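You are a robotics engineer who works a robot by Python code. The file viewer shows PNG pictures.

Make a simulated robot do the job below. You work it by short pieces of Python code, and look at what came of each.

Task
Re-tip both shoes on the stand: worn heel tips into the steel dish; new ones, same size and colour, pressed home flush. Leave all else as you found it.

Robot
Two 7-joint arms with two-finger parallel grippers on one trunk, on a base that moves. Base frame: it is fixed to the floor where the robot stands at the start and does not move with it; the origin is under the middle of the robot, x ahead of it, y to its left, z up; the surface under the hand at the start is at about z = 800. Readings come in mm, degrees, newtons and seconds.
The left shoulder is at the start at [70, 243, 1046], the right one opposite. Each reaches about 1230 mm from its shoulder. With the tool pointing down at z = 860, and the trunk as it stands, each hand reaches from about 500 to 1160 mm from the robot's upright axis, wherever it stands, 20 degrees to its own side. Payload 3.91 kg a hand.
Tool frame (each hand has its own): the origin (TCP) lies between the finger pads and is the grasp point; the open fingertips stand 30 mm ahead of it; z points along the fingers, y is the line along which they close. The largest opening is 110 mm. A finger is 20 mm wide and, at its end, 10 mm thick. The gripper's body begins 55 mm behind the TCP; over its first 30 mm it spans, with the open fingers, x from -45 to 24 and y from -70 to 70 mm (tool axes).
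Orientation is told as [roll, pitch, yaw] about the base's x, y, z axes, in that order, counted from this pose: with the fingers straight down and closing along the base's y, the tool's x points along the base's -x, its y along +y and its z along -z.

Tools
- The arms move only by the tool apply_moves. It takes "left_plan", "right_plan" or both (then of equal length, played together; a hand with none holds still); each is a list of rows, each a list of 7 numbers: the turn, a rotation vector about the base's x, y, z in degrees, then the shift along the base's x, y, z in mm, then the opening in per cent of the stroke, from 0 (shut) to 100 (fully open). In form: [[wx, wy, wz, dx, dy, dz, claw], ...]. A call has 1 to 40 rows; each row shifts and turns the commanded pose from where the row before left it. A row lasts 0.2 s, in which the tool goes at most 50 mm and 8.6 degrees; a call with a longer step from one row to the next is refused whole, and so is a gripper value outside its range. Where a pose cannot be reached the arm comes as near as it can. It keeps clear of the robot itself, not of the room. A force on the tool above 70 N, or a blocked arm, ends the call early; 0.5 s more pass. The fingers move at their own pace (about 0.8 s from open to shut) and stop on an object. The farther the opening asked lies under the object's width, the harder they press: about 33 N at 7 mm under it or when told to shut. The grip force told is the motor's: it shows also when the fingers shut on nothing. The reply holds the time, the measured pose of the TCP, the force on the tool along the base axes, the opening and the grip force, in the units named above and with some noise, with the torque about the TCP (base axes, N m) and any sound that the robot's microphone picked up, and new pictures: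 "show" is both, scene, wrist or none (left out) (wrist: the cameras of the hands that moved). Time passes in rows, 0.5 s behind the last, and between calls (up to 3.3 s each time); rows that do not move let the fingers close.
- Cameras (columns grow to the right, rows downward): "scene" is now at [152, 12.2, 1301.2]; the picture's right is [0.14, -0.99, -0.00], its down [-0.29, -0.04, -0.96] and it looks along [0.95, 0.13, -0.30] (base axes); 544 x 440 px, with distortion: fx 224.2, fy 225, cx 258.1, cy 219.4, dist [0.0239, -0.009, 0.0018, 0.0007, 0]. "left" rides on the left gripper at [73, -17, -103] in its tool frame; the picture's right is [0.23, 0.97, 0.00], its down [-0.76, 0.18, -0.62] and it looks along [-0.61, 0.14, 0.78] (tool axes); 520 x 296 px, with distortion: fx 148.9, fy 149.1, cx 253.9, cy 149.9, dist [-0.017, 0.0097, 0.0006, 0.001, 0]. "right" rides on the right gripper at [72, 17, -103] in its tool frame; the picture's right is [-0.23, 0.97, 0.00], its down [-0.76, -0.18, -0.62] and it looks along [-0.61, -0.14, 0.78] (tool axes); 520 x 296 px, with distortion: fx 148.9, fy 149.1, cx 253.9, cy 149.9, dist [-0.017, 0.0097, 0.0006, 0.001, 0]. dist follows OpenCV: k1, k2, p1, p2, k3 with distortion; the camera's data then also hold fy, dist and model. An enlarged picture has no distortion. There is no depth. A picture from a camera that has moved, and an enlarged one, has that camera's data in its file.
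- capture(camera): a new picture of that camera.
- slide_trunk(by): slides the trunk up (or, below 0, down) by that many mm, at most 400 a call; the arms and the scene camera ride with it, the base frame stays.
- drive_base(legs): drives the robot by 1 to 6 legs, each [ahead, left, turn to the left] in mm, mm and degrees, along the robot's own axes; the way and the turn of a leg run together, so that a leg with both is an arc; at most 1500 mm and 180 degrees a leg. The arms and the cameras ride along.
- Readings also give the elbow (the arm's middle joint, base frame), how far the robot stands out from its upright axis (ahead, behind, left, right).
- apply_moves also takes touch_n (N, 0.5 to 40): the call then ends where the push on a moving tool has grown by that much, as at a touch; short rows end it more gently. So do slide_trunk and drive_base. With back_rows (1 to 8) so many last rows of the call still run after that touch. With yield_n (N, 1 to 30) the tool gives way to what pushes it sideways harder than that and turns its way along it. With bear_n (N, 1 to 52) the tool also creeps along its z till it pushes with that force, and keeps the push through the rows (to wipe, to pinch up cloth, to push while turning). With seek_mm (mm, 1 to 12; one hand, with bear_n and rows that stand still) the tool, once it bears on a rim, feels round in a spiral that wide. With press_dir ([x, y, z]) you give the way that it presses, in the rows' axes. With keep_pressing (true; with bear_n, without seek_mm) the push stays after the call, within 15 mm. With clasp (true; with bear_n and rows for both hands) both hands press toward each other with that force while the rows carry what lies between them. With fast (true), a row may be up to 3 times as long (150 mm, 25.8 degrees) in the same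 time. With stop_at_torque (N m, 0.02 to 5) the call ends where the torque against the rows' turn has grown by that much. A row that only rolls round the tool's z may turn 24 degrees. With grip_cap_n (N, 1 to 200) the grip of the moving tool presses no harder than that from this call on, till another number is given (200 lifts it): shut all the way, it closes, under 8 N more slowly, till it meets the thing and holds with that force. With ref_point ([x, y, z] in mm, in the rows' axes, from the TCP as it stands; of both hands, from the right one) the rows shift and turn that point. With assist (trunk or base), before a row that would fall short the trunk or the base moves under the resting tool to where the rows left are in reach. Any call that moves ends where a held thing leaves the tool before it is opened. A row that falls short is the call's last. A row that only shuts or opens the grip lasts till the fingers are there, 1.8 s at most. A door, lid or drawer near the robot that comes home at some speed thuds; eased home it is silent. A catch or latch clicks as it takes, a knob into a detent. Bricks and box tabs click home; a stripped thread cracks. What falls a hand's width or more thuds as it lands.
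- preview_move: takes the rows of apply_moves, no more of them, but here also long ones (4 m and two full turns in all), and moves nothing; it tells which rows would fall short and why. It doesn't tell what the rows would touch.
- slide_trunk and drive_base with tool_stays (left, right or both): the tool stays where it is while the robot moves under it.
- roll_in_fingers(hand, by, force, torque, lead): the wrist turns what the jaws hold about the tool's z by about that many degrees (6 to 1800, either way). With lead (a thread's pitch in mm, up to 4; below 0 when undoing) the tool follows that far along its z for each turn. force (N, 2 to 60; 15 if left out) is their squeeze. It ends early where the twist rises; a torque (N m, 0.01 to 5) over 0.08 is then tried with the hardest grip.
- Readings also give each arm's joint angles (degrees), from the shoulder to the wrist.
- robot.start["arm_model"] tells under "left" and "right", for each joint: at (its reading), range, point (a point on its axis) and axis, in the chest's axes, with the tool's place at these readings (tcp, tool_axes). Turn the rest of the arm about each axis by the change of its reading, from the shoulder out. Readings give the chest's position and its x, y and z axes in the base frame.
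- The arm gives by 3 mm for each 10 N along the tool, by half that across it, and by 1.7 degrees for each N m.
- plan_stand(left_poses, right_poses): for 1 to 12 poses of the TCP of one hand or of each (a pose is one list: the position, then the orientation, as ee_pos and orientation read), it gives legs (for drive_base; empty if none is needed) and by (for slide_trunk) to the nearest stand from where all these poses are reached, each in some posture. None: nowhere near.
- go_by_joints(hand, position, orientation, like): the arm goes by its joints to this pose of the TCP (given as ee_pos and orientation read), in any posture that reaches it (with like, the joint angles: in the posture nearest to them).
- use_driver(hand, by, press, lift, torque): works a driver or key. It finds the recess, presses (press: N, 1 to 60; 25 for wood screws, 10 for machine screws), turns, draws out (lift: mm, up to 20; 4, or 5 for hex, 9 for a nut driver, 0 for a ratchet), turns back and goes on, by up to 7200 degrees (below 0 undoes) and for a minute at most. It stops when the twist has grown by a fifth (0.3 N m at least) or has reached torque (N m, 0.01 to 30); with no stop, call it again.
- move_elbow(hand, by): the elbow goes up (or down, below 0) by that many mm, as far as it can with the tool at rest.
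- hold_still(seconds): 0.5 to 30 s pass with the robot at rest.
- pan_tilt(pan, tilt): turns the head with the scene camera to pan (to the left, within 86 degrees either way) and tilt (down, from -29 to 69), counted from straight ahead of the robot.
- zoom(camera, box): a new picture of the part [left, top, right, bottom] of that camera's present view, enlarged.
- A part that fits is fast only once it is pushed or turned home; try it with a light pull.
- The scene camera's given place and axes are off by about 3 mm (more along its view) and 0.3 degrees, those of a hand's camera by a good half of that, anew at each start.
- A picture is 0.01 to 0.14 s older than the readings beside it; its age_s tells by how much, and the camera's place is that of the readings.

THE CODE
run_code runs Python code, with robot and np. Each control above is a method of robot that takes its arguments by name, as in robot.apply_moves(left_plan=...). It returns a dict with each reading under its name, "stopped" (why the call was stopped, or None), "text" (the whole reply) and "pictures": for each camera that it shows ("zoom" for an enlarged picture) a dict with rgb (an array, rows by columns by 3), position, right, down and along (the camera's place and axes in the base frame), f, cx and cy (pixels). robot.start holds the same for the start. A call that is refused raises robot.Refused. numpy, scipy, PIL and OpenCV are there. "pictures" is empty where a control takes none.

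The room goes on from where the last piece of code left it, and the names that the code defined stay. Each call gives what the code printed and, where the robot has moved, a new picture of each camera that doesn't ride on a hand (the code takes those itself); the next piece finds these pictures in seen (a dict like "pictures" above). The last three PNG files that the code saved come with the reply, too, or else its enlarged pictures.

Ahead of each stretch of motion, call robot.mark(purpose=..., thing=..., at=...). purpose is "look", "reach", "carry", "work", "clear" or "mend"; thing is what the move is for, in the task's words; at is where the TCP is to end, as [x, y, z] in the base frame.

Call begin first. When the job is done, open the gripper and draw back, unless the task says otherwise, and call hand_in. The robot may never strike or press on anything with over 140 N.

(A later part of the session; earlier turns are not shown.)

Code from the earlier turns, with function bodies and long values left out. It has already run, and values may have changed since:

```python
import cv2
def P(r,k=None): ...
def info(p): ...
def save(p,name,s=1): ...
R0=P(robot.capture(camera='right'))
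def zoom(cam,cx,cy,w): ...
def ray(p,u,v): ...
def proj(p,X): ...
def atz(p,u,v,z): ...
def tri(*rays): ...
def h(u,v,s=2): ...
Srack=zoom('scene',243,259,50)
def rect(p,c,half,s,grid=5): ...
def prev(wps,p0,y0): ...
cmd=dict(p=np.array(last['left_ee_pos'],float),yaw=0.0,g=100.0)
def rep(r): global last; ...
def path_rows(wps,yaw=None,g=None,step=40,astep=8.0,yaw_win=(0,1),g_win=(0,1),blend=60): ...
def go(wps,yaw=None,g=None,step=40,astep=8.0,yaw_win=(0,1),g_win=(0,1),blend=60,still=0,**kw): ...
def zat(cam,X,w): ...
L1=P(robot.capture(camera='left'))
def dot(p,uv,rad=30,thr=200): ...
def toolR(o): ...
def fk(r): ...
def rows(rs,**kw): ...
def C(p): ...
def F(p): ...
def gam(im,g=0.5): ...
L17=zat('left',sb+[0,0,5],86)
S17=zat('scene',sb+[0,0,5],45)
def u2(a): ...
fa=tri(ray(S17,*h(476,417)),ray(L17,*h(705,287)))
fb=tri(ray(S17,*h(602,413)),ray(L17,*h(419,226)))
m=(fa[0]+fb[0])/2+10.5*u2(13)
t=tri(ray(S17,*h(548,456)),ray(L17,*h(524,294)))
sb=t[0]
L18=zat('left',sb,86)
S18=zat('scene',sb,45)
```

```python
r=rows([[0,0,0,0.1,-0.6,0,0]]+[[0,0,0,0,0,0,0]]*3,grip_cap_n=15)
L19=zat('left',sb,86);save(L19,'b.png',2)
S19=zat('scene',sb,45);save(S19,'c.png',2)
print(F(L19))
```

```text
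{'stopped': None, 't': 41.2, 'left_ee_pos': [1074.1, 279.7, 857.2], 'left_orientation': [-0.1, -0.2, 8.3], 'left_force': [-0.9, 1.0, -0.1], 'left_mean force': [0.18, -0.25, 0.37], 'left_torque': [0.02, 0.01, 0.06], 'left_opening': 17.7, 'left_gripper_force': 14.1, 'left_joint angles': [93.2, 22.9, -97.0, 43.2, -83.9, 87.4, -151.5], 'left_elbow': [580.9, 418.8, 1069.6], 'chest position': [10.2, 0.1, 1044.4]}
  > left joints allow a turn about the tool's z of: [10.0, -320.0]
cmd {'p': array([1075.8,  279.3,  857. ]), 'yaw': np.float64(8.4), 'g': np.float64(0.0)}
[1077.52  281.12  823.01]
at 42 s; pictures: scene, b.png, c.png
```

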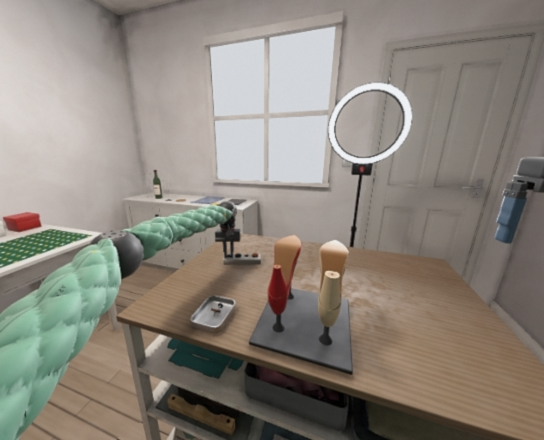

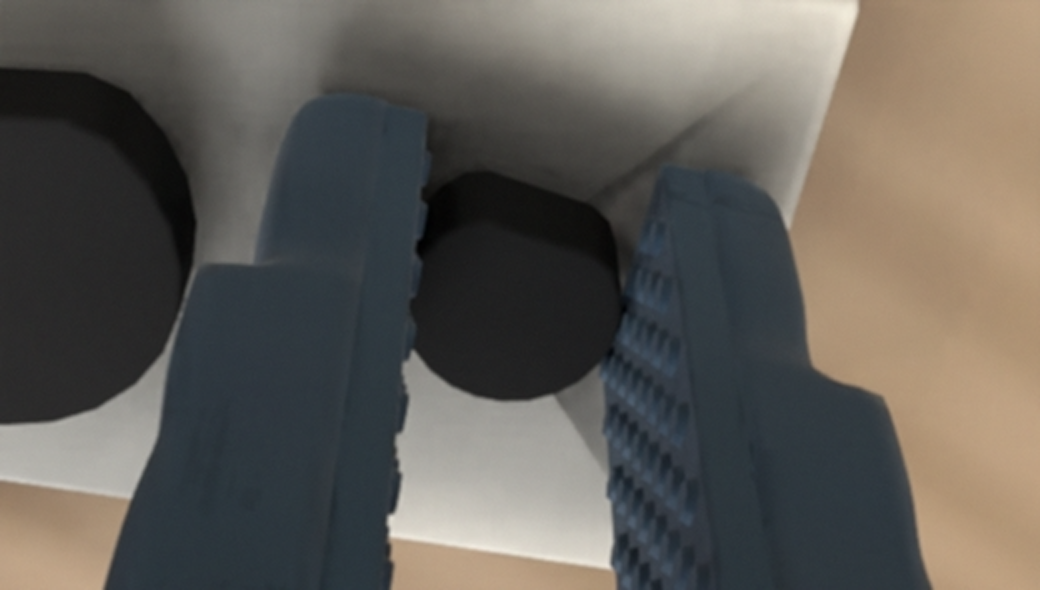

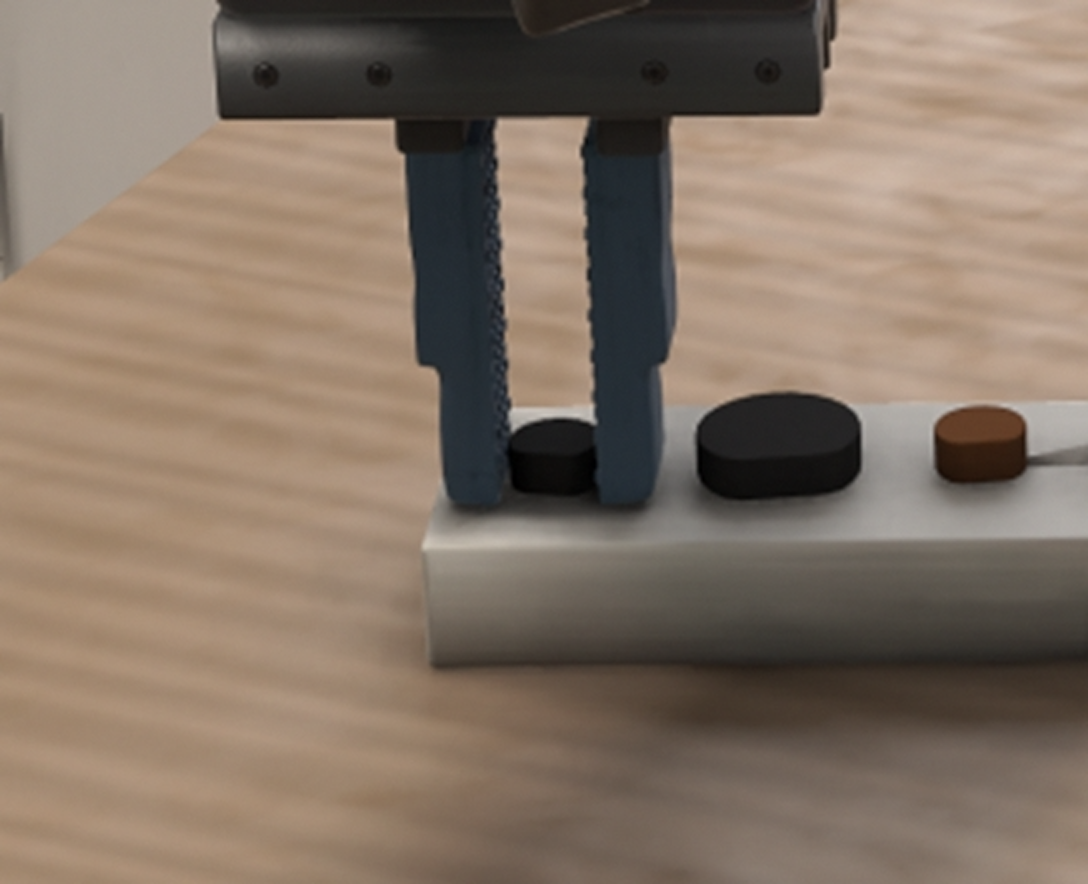

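```python
L20=zat('left',sb,86);save(L20,'b.png',2)
S20=zat('scene',[1092,219,820],50);save(S20,'c.png',2)
save(gam(np.hstack([rect(L19,sb,25,12),rect(L20,sb,25,12)])),'a.png')
```

```text
at 46 s; pictures: b.png, c.png, a.png
```

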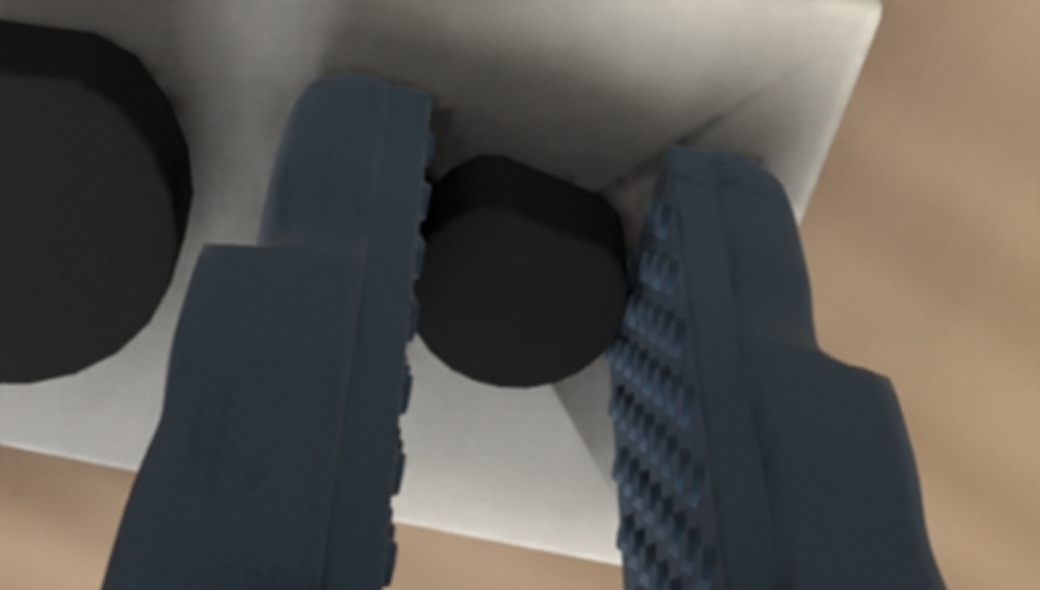

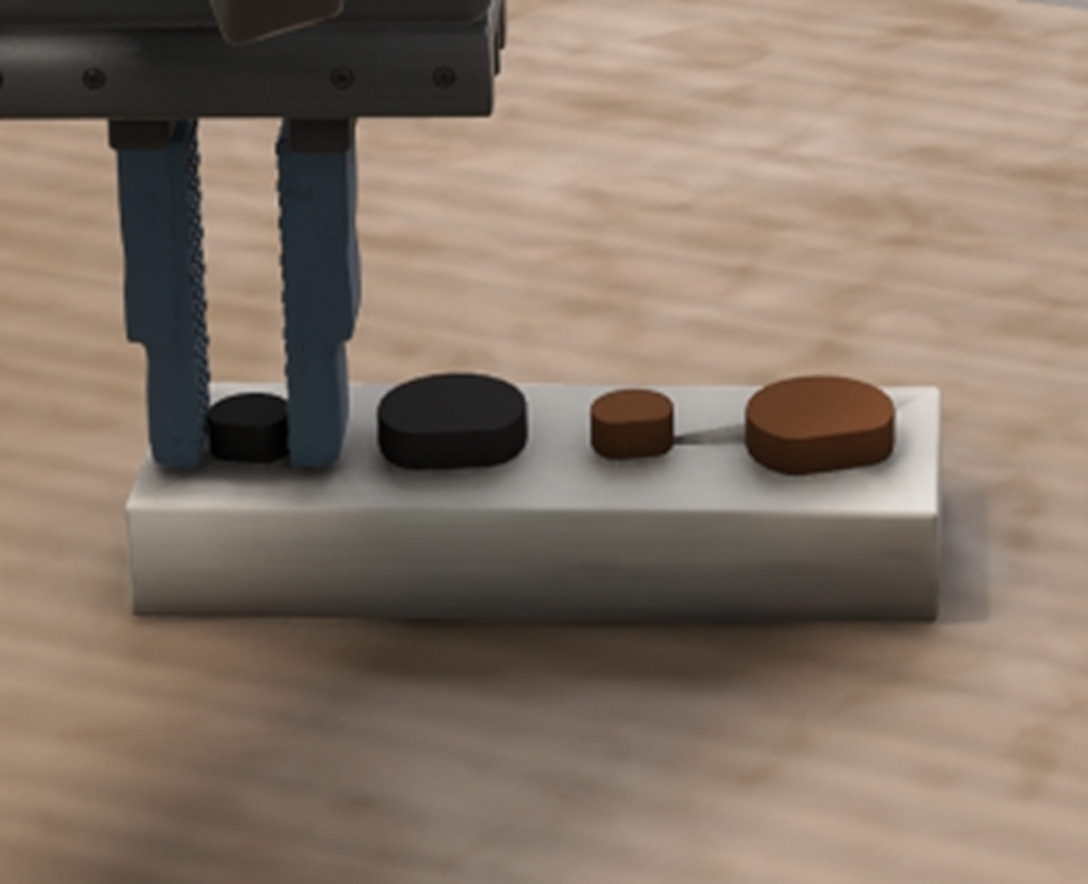

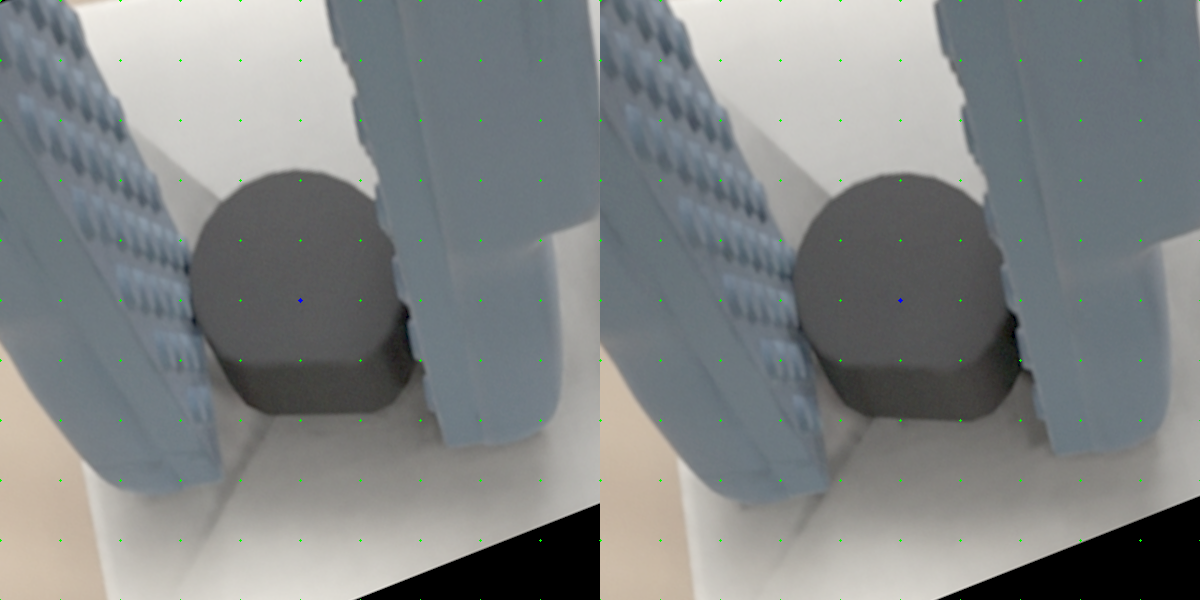

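```python
def shift(pa,pb,X,half=14):
    def patch(p,hf):
        u,v=proj(p,X);return cv2.getRectSubPix(cv2.cvtColor(p['rgb'],cv2.COLOR_RGB2GRAY),(2*hf+1,2*hf+1),(float(u),float(v)))
    m=cv2.matchTemplate(patch(pb,half+25),patch(pa,half),cv2.TM_CCOEFF_NORMED);_,s,_,l=cv2.minMaxLoc(m);return np.array(l)-25,s
cornerX=atz(S20,*h(129,503),822)
robot.mark(purpose='carry',thing='new small black heel tip to the red shoe',at=[658,35,1082])
r=rows([[0,0,0,0,0,1.5,0]]*4)
S21=zat('scene',[1092,219,820],50);save(S21,'a.png',2);L21=zat('left',sb,86)
sh,sc=shift(S20,S21,cornerX);print(sh,sc)
if abs(sh[1])<=3 and not r['stopped']:
    r=rows([[0,0,0,0,0,z,0] for z in (2,3,3,3,4,5,6)])
    S22=zat('scene',[1092,219,830],50);save(S22,'c.png',2)
p=P(robot.capture(camera='left'));L22=zat('left',F(p)+[0,0,5],86);save(L22,'b.png',2)
```

```text
{'stopped': None, 't': 47.3, 'left_ee_pos': [1073.4, 280.8, 862.1], 'left_orientation': [0.1, -0.1, 8.5], 'left_force': [-0.2, -0.1, -0.6], 'left_torque': [0.11, 0.0, 0.01], 'left_opening': 17.7, 'left_gripper_force': 19.7, 'left_joint angles': [93.5, 22.8, -97.0, 43.1, -83.9, 87.9, -151.5], 'left_elbow': [581.1, 417.4, 1071.4], 'chest position': [10.2, 0.2, 1044.4]}
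  > left joints allow a turn about the tool's z of: [10.0, -320.0]
cmd {'p': array([1075.8,  279.3,  863. ]), 'yaw': np.float64(8.4), 'g': np.float64(0.0)}
[-1 -4] 0.9210456013679504
at 49 s; pictures: scene, a.png, b.png
```

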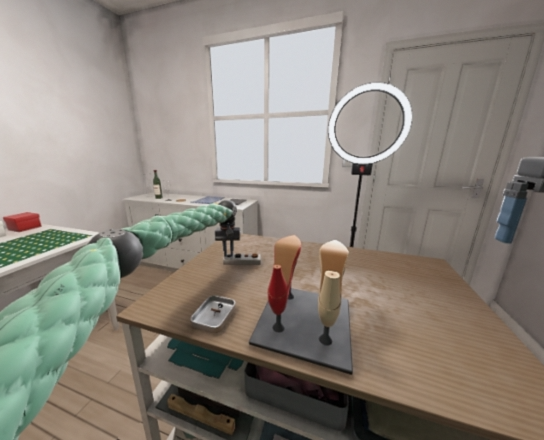

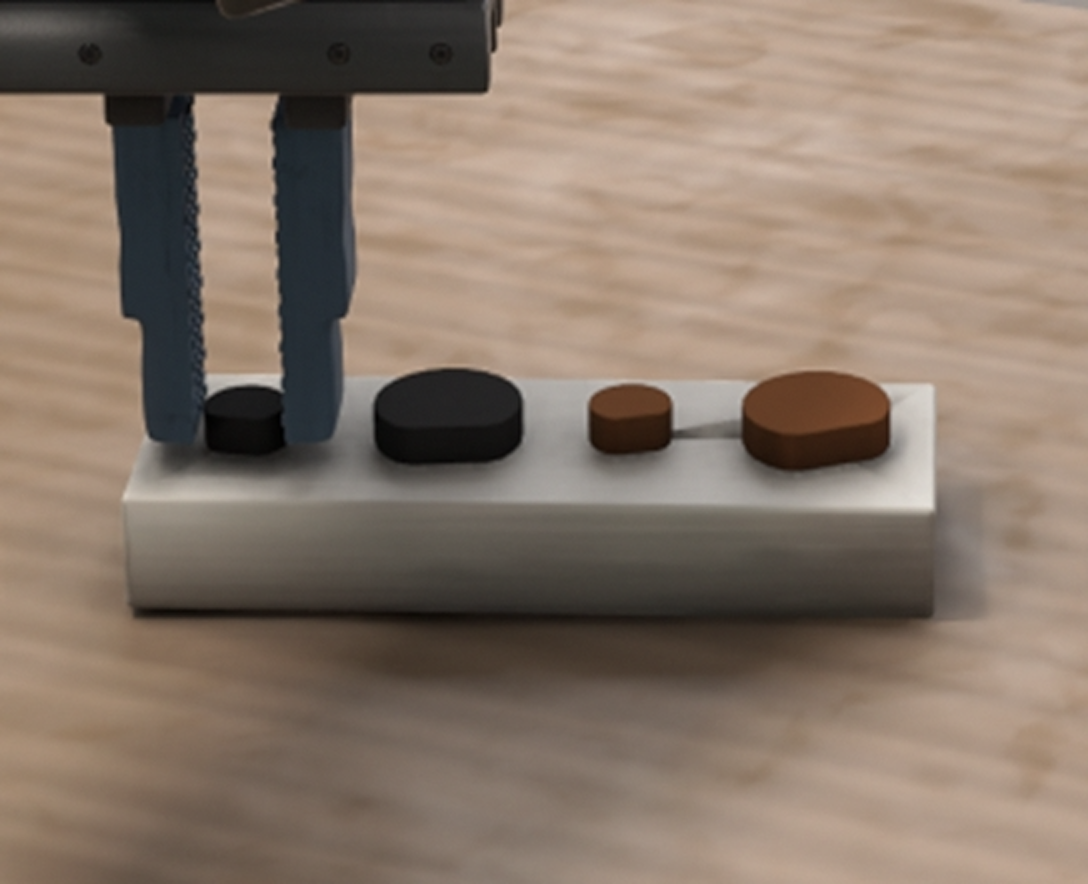

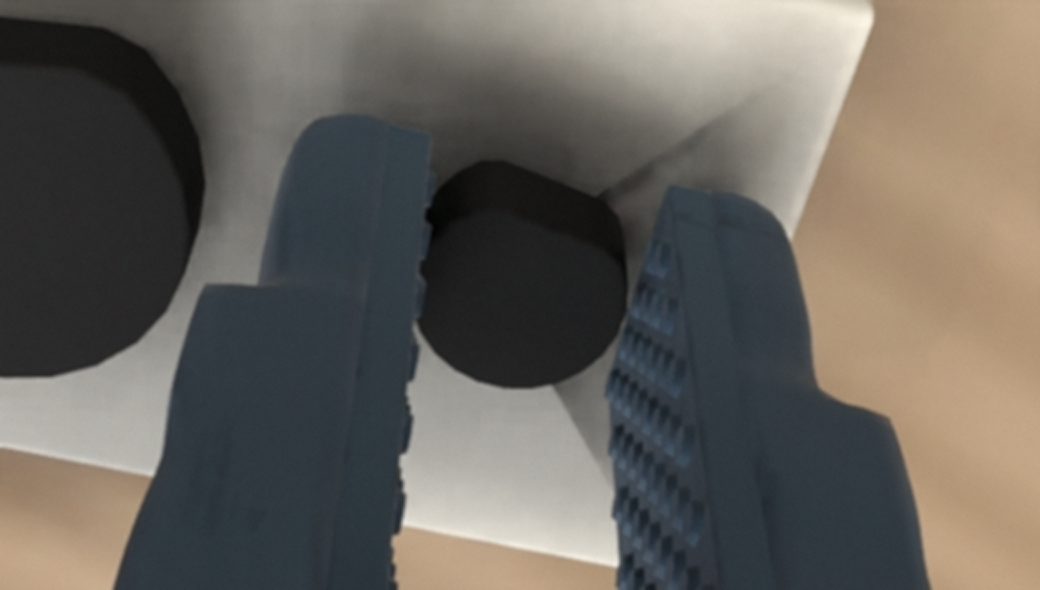

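```python
S23=zat('scene',[1092,219,820],50);save(S23,'a.png',2)
S23b=zat('scene',sb,25);save(gam(S23b['rgb'],0.7),'c.png',2)
p=P(robot.capture(camera='left'));L23=zat('left',F(p)+[0,0,5],86);save(gam(L23['rgb'],0.7),'b.png',2)
print(F(p),shift(S20,S23,cornerX))
```

```text
[1077.21  280.68  828.83] (array([ 1, -3]), 0.9173077940940857)
at 53 s; pictures: a.png, c.png, b.png
```

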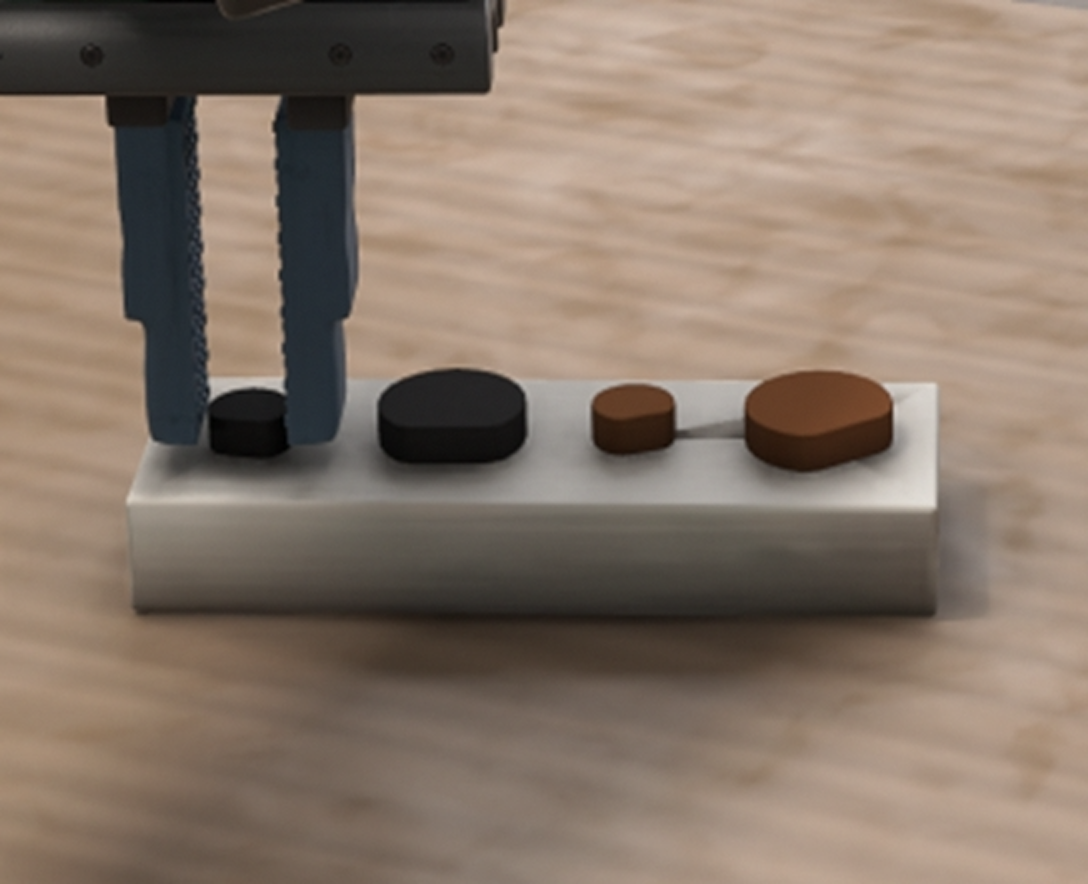

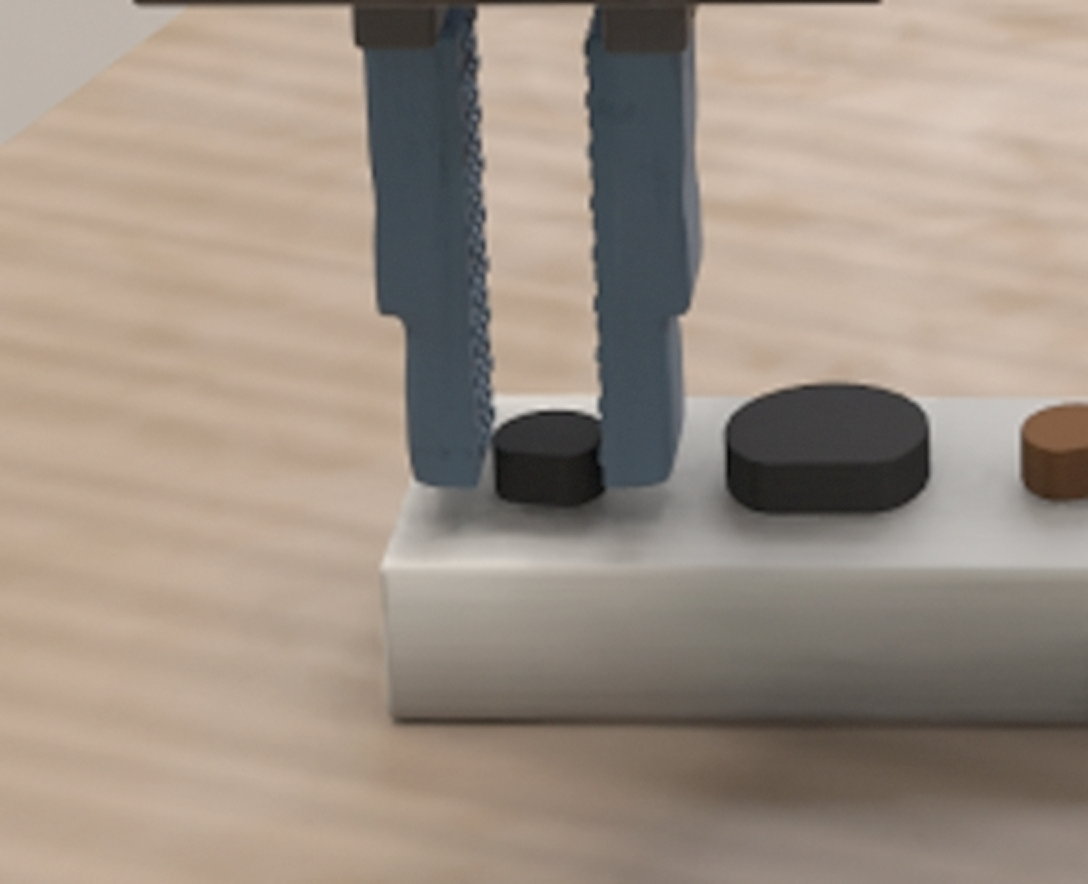

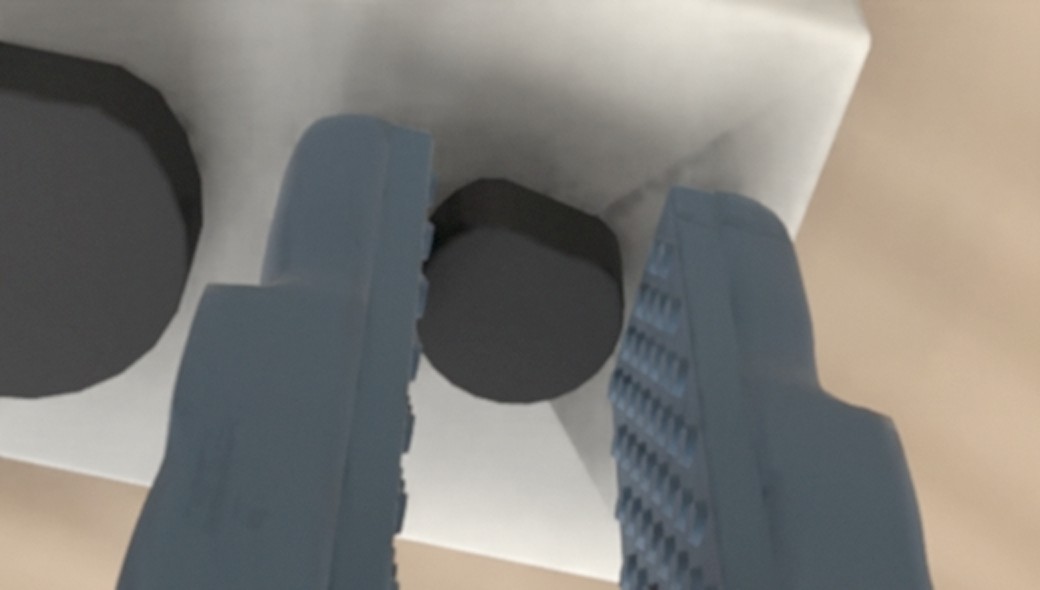

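```python
t=tri(ray(S23b,*h(552,433)),ray(L23,*h(520,316)));print(t);sb=t[0]
dl=sb+[-0.5,0,-7.2]-F(L23);print(dl)
robot.mark(purpose='mend',thing='grip the new small black heel tip anew, lightly',at=[1076,280,857])
r=rows([[0,0,0,0,0,0,21],[0,0,0,dl[0]/2,0,-2.8,21],[0,0,0,dl[0]/2,0,-2.8,21]])
L24=zat('left',sb,86)
r=rows([[0,0,0,0,0,0,0]]*3,grip_cap_n=4)
L25=zat('left',sb,86);save(gam(L25['rgb'],0.7),'b.png',2)
S25=zat('scene',[1092,219,820],50);save(S25,'c.png',2)
save(gam(np.hstack([rect(L24,sb,25,12),rect(L25,sb,25,12)])),'a.png');print(F(L25))
```

```text
(array([1080.96,  281.35,  830.48]), [0.42, 0.42])
[ 3.23  0.83 -5.64]
{'stopped': None, 't': 55.1, 'left_ee_pos': [1077.1, 281.4, 857.6], 'left_orientation': [0.3, 0.1, 8.3], 'left_force': [0.3, -0.6, 0.5], 'left_torque': [0.02, -0.01, -0.01], 'left_opening': 24.2, 'left_gripper_force': 0.1, 'left_joint angles': [93.1, 22.0, -97.1, 41.5, -84.0, 87.9, -152.3], 'left_elbow': [582.9, 411.5, 1068.0], 'chest position': [10.1, 0.0, 1044.4]}
  > left joints allow a turn about the tool's z of: [10.0, -320.0]
cmd {'p': array([1079.03,  279.3 ,  857.4 ]), 'yaw': np.float64(8.4), 'g': np.float64(21.0)}
{'stopped': None, 't': 56.6, 'left_ee_pos': [1077.1, 281.3, 858.1], 'left_orientation': [0.2, -0.1, 8.4], 'left_force': [0.2, -1.0, 3.6], 'left_mean force': [-0.17, -0.21, 0.49], 'left_torque': [-0.2, -0.06, -0.03], 'left_opening': 18.2, 'left_gripper_force': 3.4, 'left_joint angles': [93.1, 22.1, -97.0, 41.7, -84.0, 87.7, -152.3], 'left_elbow': [583.4, 411.6, 1069.6], 'chest position': [9.7, 0.0, 1044.5]}
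  > left joints allow a turn about the tool's z of: [10.0, -320.0]
cmd {'p': array([1079.03,  279.3 ,  857.4 ]), 'yaw': np.float64(8.4), 'g': np.float64(0.0)}
[1080.24  280.72  824.83]
at 58 s; pictures: scene, b.png, c.png, a.png
```

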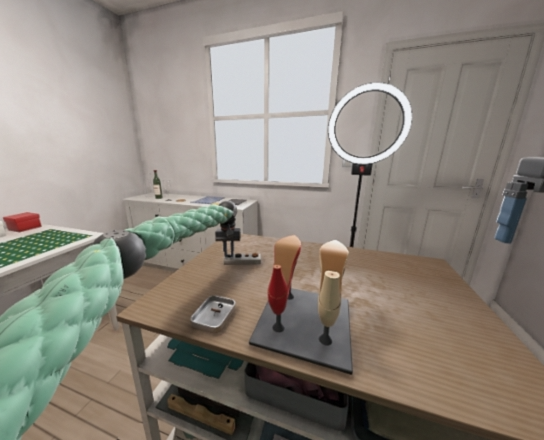

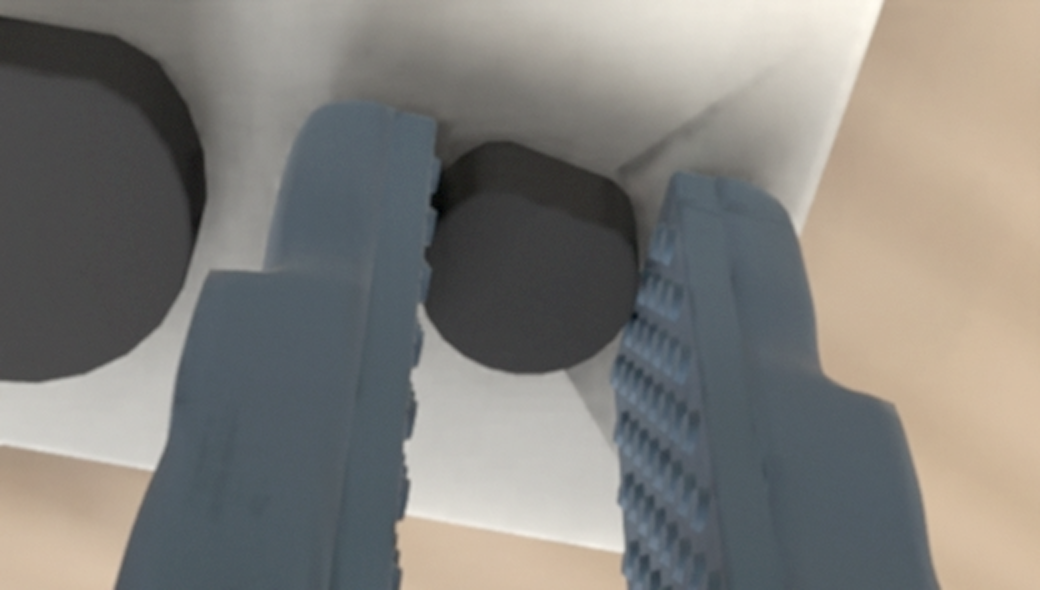

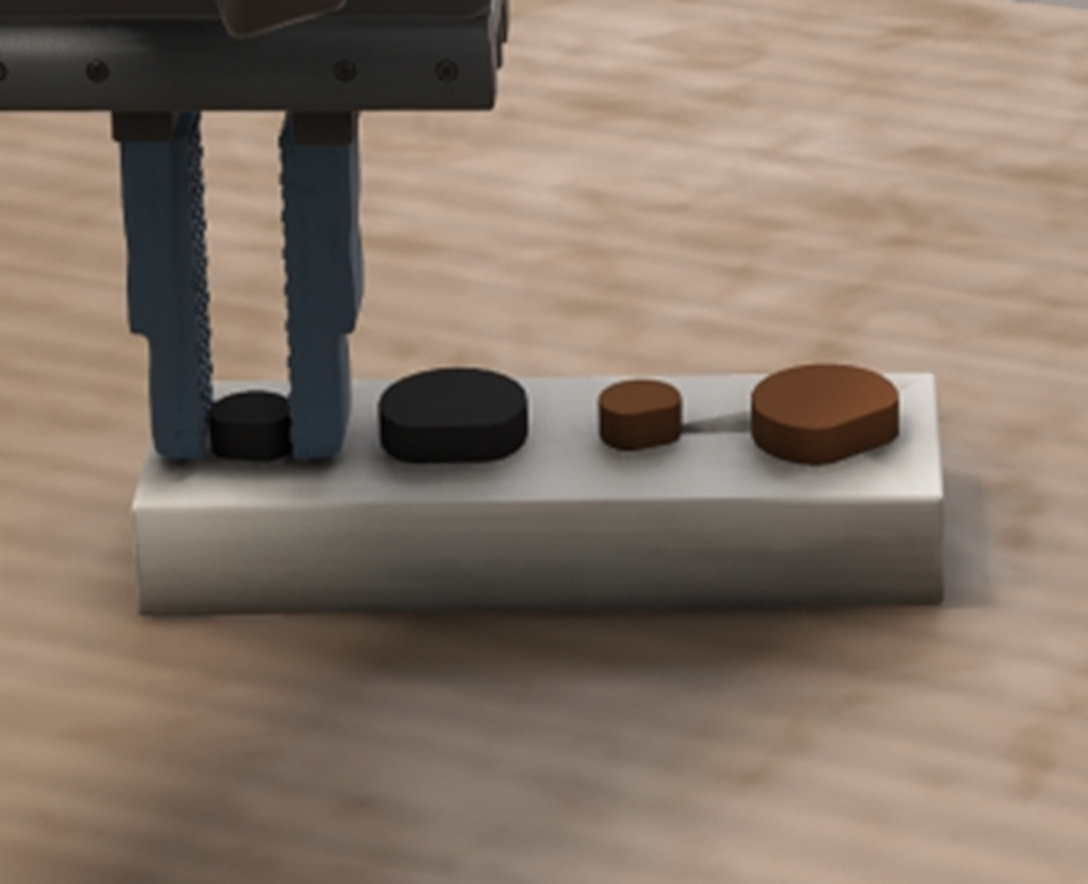

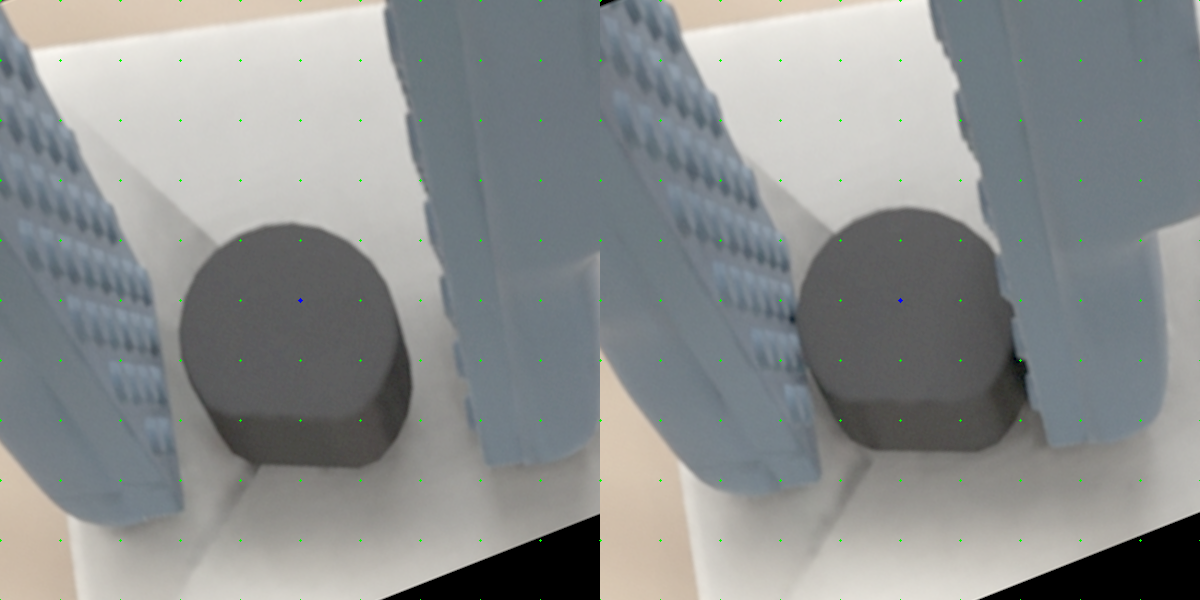

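```python
S26=zat('scene',[1092,219,820],50)
robot.mark(purpose='work',thing='draw the new small black heel tip out of the rack',at=[1077,281,890])
r=rows([[0,0,0,0,0,-0.8,0],[0,0,0,0,0,0,0],[0,0,0,0,0,0,0]],grip_cap_n=200)
S27=zat('scene',[1092,219,820],50);L27=zat('left',sb,86)
r=rows([[0,0,0,0,0,3,0]]*3)
S28=zat('scene',[1092,219,820],50);L28=zat('left',sb+[0,0,9],86)
print(shift(S20,S27,cornerX),shift(S20,S28,cornerX))
save(np.vstack([np.hstack([S26['rgb'],S27['rgb']])]),'a.png');save(S28,'c.png',2);save(gam(np.hstack([L27['rgb'],L28['rgb']]),0.7),'b.png')
```

```text
{'stopped': None, 't': 62.2, 'left_ee_pos': [1076.6, 281.7, 856.8], 'left_orientation': [0.0, -0.1, 8.4], 'left_force': [-1.3, -1.5, 3.7], 'left_mean force': [0.0, 0.18, 1.99], 'left_torque': [0.0, 0.04, 0.11], 'left_opening': 17.9, 'left_gripper_force': 34.1, 'left_joint angles': [93.0, 22.2, -96.9, 41.6, -83.9, 87.6, -152.4], 'left_elbow': [583.6, 410.9, 1068.7], 'chest position': [10.0, 0.1, 1044.4]}
  > left joints allow a turn about the tool's z of: [10.0, -320.0]
cmd {'p': array([1079.03,  279.3 ,  856.6 ]), 'yaw': np.float64(8.4), 'g': np.float64(0.0)}
{'stopped': None, 't': 63.8, 'left_ee_pos': [1077.1, 281.8, 864.8], 'left_orientation': [0.2, 0.1, 8.6], 'left_force': [0.7, 1.8, -1.9], 'left_torque': [0.06, -0.03, 0.02], 'left_opening': 17.3, 'left_gripper_force': 31.8, 'left_joint angles': [93.5, 22.1, -96.9, 41.6, -84.0, 88.3, -152.1], 'left_elbow': [583.9, 410.5, 1073.4], 'chest position': [10.3, 0.2, 1044.4]}
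  > left joints allow a turn about the tool's z of: [10.0, -320.0]
cmd {'p': array([1079.03,  279.3 ,  865.6 ]), 'yaw': np.float64(8.4), 'g': np.float64(0.0)}
(array([ 2, -2]), 0.9618757367134094) (array([24, -6]), 0.7008978724479675)
at 64 s; pictures: scene, a.png, c.png, b.png
```

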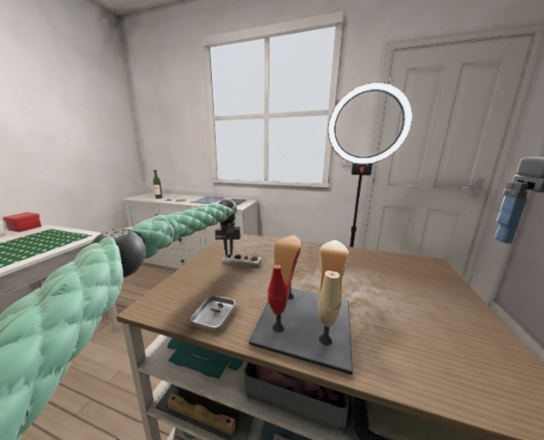

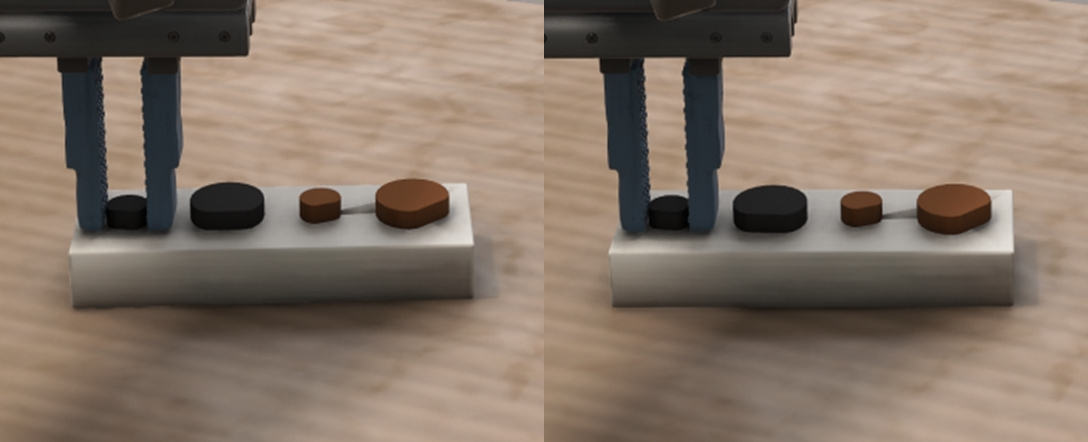

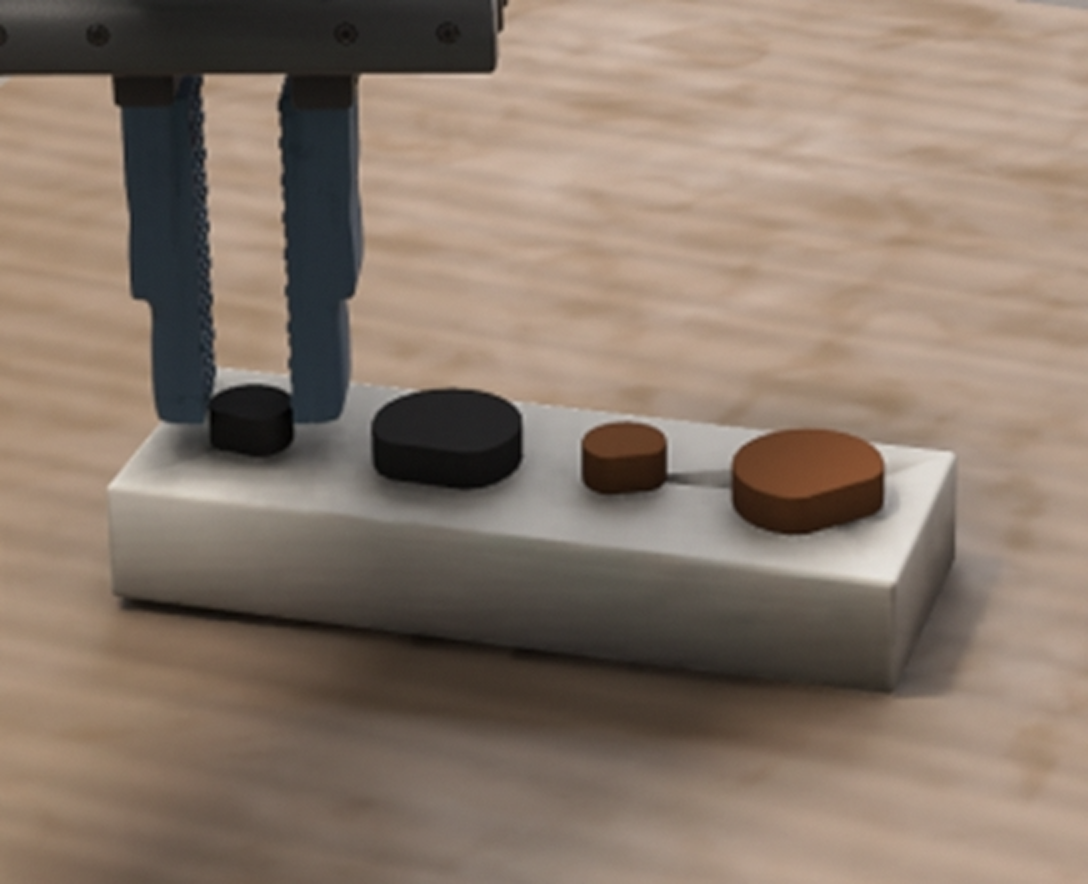

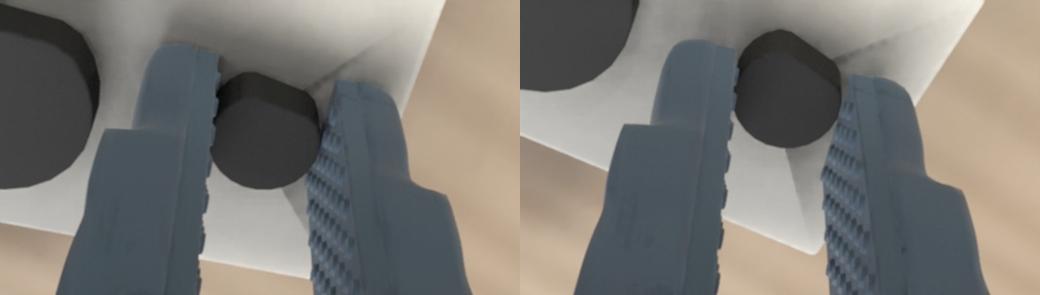

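```python
robot.mark(purpose='mend',thing='let go of the new heel tip so that the rack rests',at=[1077,281,865])
r=rows([[0,0,0,0,0,0,22]])
S29=zat('scene',[1085,219,820],55);save(S29,'c.png',2)
L29=zat('left',sb,86);save(gam(L29['rgb'],0.7),'b.png',2)
L29w=zat('left',[1075,225,825],260)
save(np.hstack([rect(L29w,[1085,225,830.5],110,3,10),rect(Srack,[1085,225,830.5],110,3,10)]),'a.png')
```

```text
{'stopped': None, 't': 65.2, 'left_ee_pos': [1077.0, 281.5, 865.0], 'left_orientation': [0.2, 0.1, 8.5], 'left_force': [-0.4, -0.8, -0.2], 'left_mean force': [-0.07, 0.16, 0.19], 'left_torque': [-0.01, 0.02, -0.01], 'left_opening': 24.6, 'left_gripper_force': 0.1, 'left_joint angles': [93.5, 22.0, -96.9, 41.5, -83.9, 88.3, -152.3], 'left_elbow': [583.2, 410.6, 1073.4], 'chest position': [10.0, 0.1, 1044.4]}
  > left joints allow a turn about the tool's z of: [10.0, -320.0]
cmd {'p': array([1079.03,  279.3 ,  865.6 ]), 'yaw': np.float64(8.4), 'g': np.float64(22.0)}
at 65 s; pictures: scene, c.png, b.png, a.png
```

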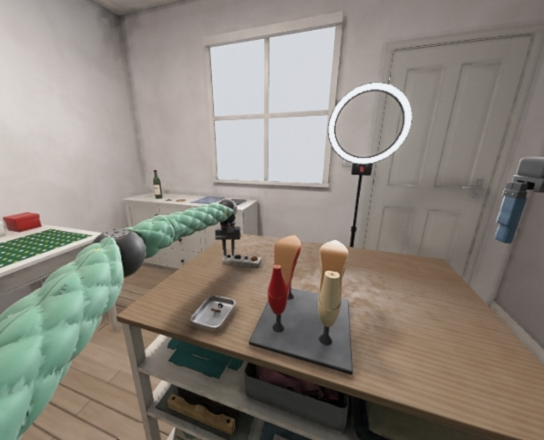

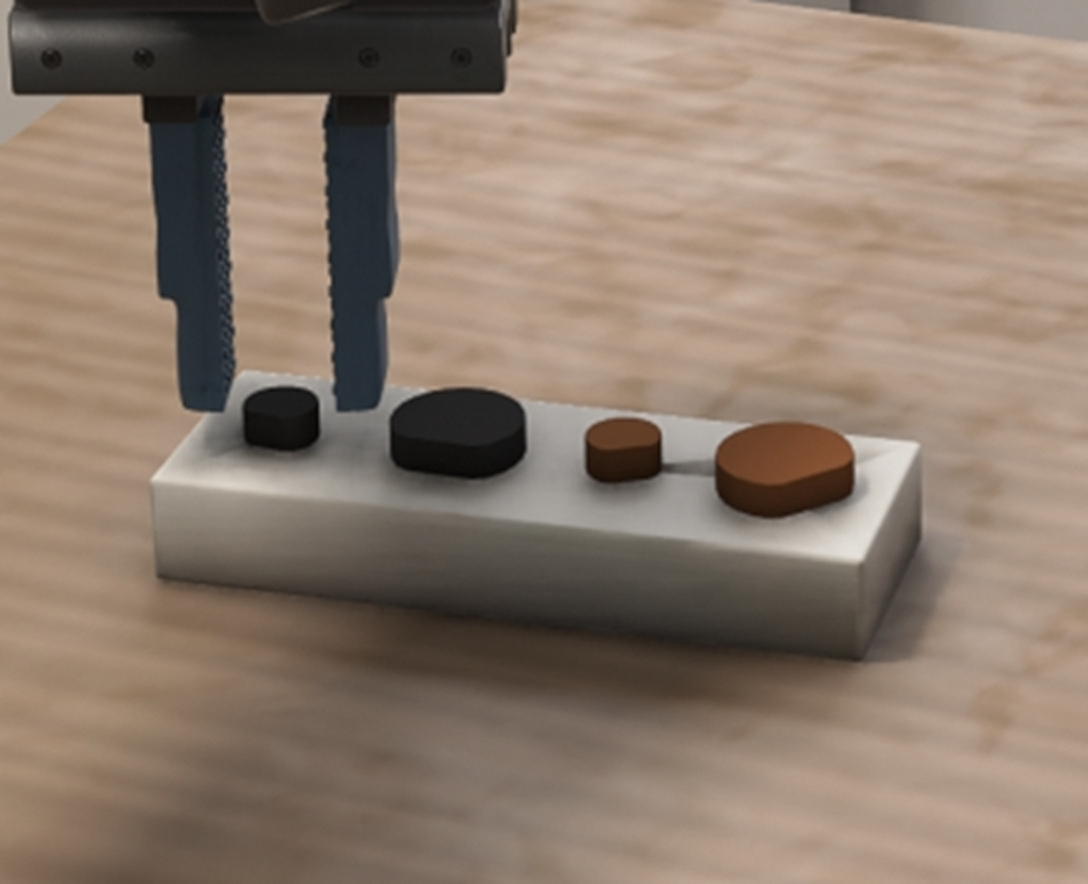

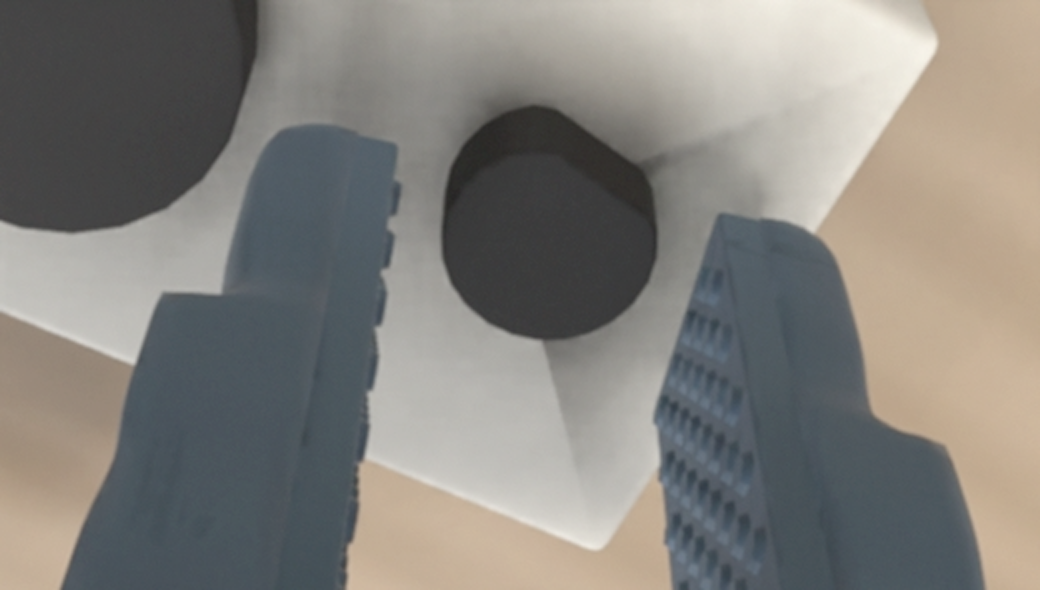

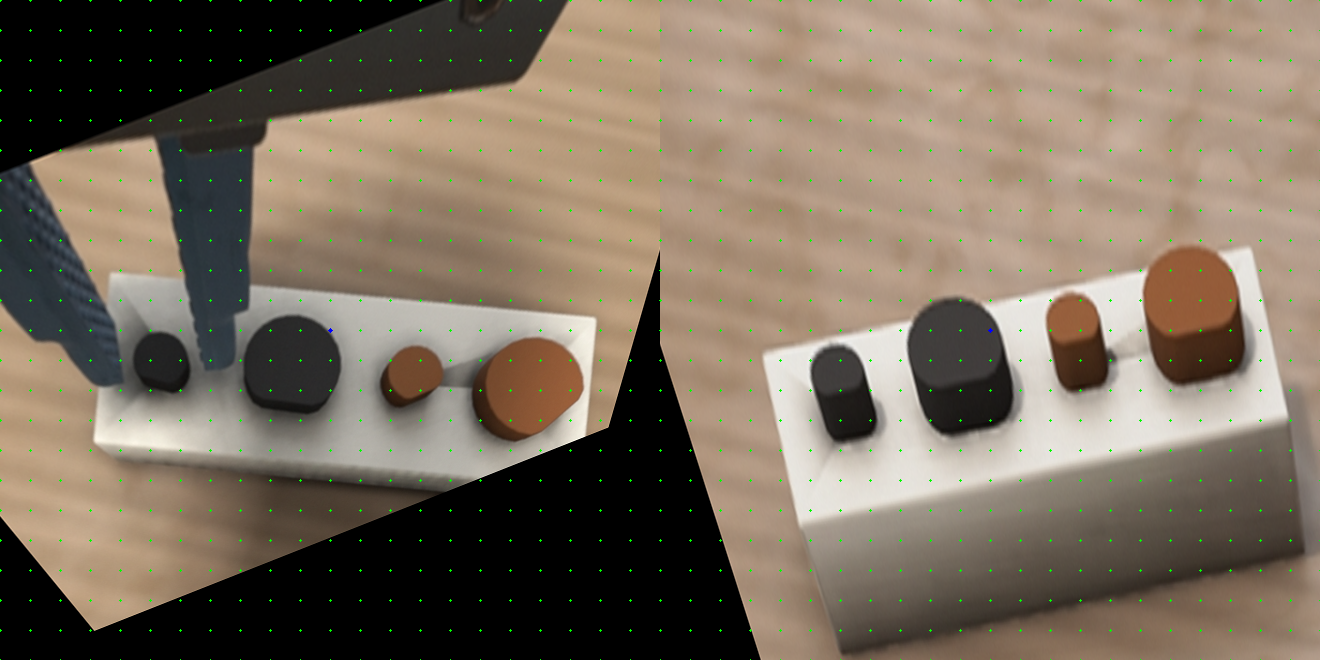

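```python
print(robot.plan_stand(left_poses=[[1076,281,857,0,0,1],[659,35,1055,0,0,169]],right_poses=[[1103,163,857,0,0,62],[640,-94,1055,0,0,169]])['text'])
print('table edge',atz(R0,*h(365,88),797),atz(R0,*h(800,62),797),atz(L1,*h(905,186),797),atz(L1,*h(600,96),797))
robot.mark(purpose='look',thing='room between the base and the table',at=[1077,281,865])
r=robot.pan_tilt(pan=5,tilt=50);rep(r);SF=P(r);save(SF,'a.png',2);info(SF)
```

```text
legs: [[225.0, 225.0, 0.0]]
by: 0.0
table edge [ 464.66 -577.69  797.  ] [569.84 -14.87 797.  ] [685.64 543.65 797.  ] [604.24 133.53 797.  ]
{'stopped': None, 't': 66.7, 'left_ee_pos': [1077.0, 281.4, 865.0], 'left_orientation': [0.2, 0.1, 8.5], 'left_force': [0.1, 0.0, 0.3], 'left_torque': [0.02, -0.02, 0.0], 'left_opening': 24.6, 'left_gripper_force': 0.1, 'left_joint angles': [93.5, 22.0, -96.9, 41.5, -83.9, 88.3, -152.3], 'left_elbow': [583.2, 410.6, 1073.4], 'chest position': [10.0, 0.1, 1044.4]}
{'position': array([ 138.4,    4.7, 1249.9]), 'right': array([ 0.09, -1.  , -0.  ]), 'down': array([-0.77, -0.07, -0.64]), 'along': array([ 0.63,  0.06, -0.77]), 'f': 224.2, 'cx': 258.1, 'cy': 219.4, 'fy': 225.0, 'dist': array([ 0.02, -0.01,  0.  ,  0.  ,  0.  ]), 'model': 'radial', 'age_s': 0.041, 'rgb': (440, 544, 3)}
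at 67 s; pictures: scene, a.png
```

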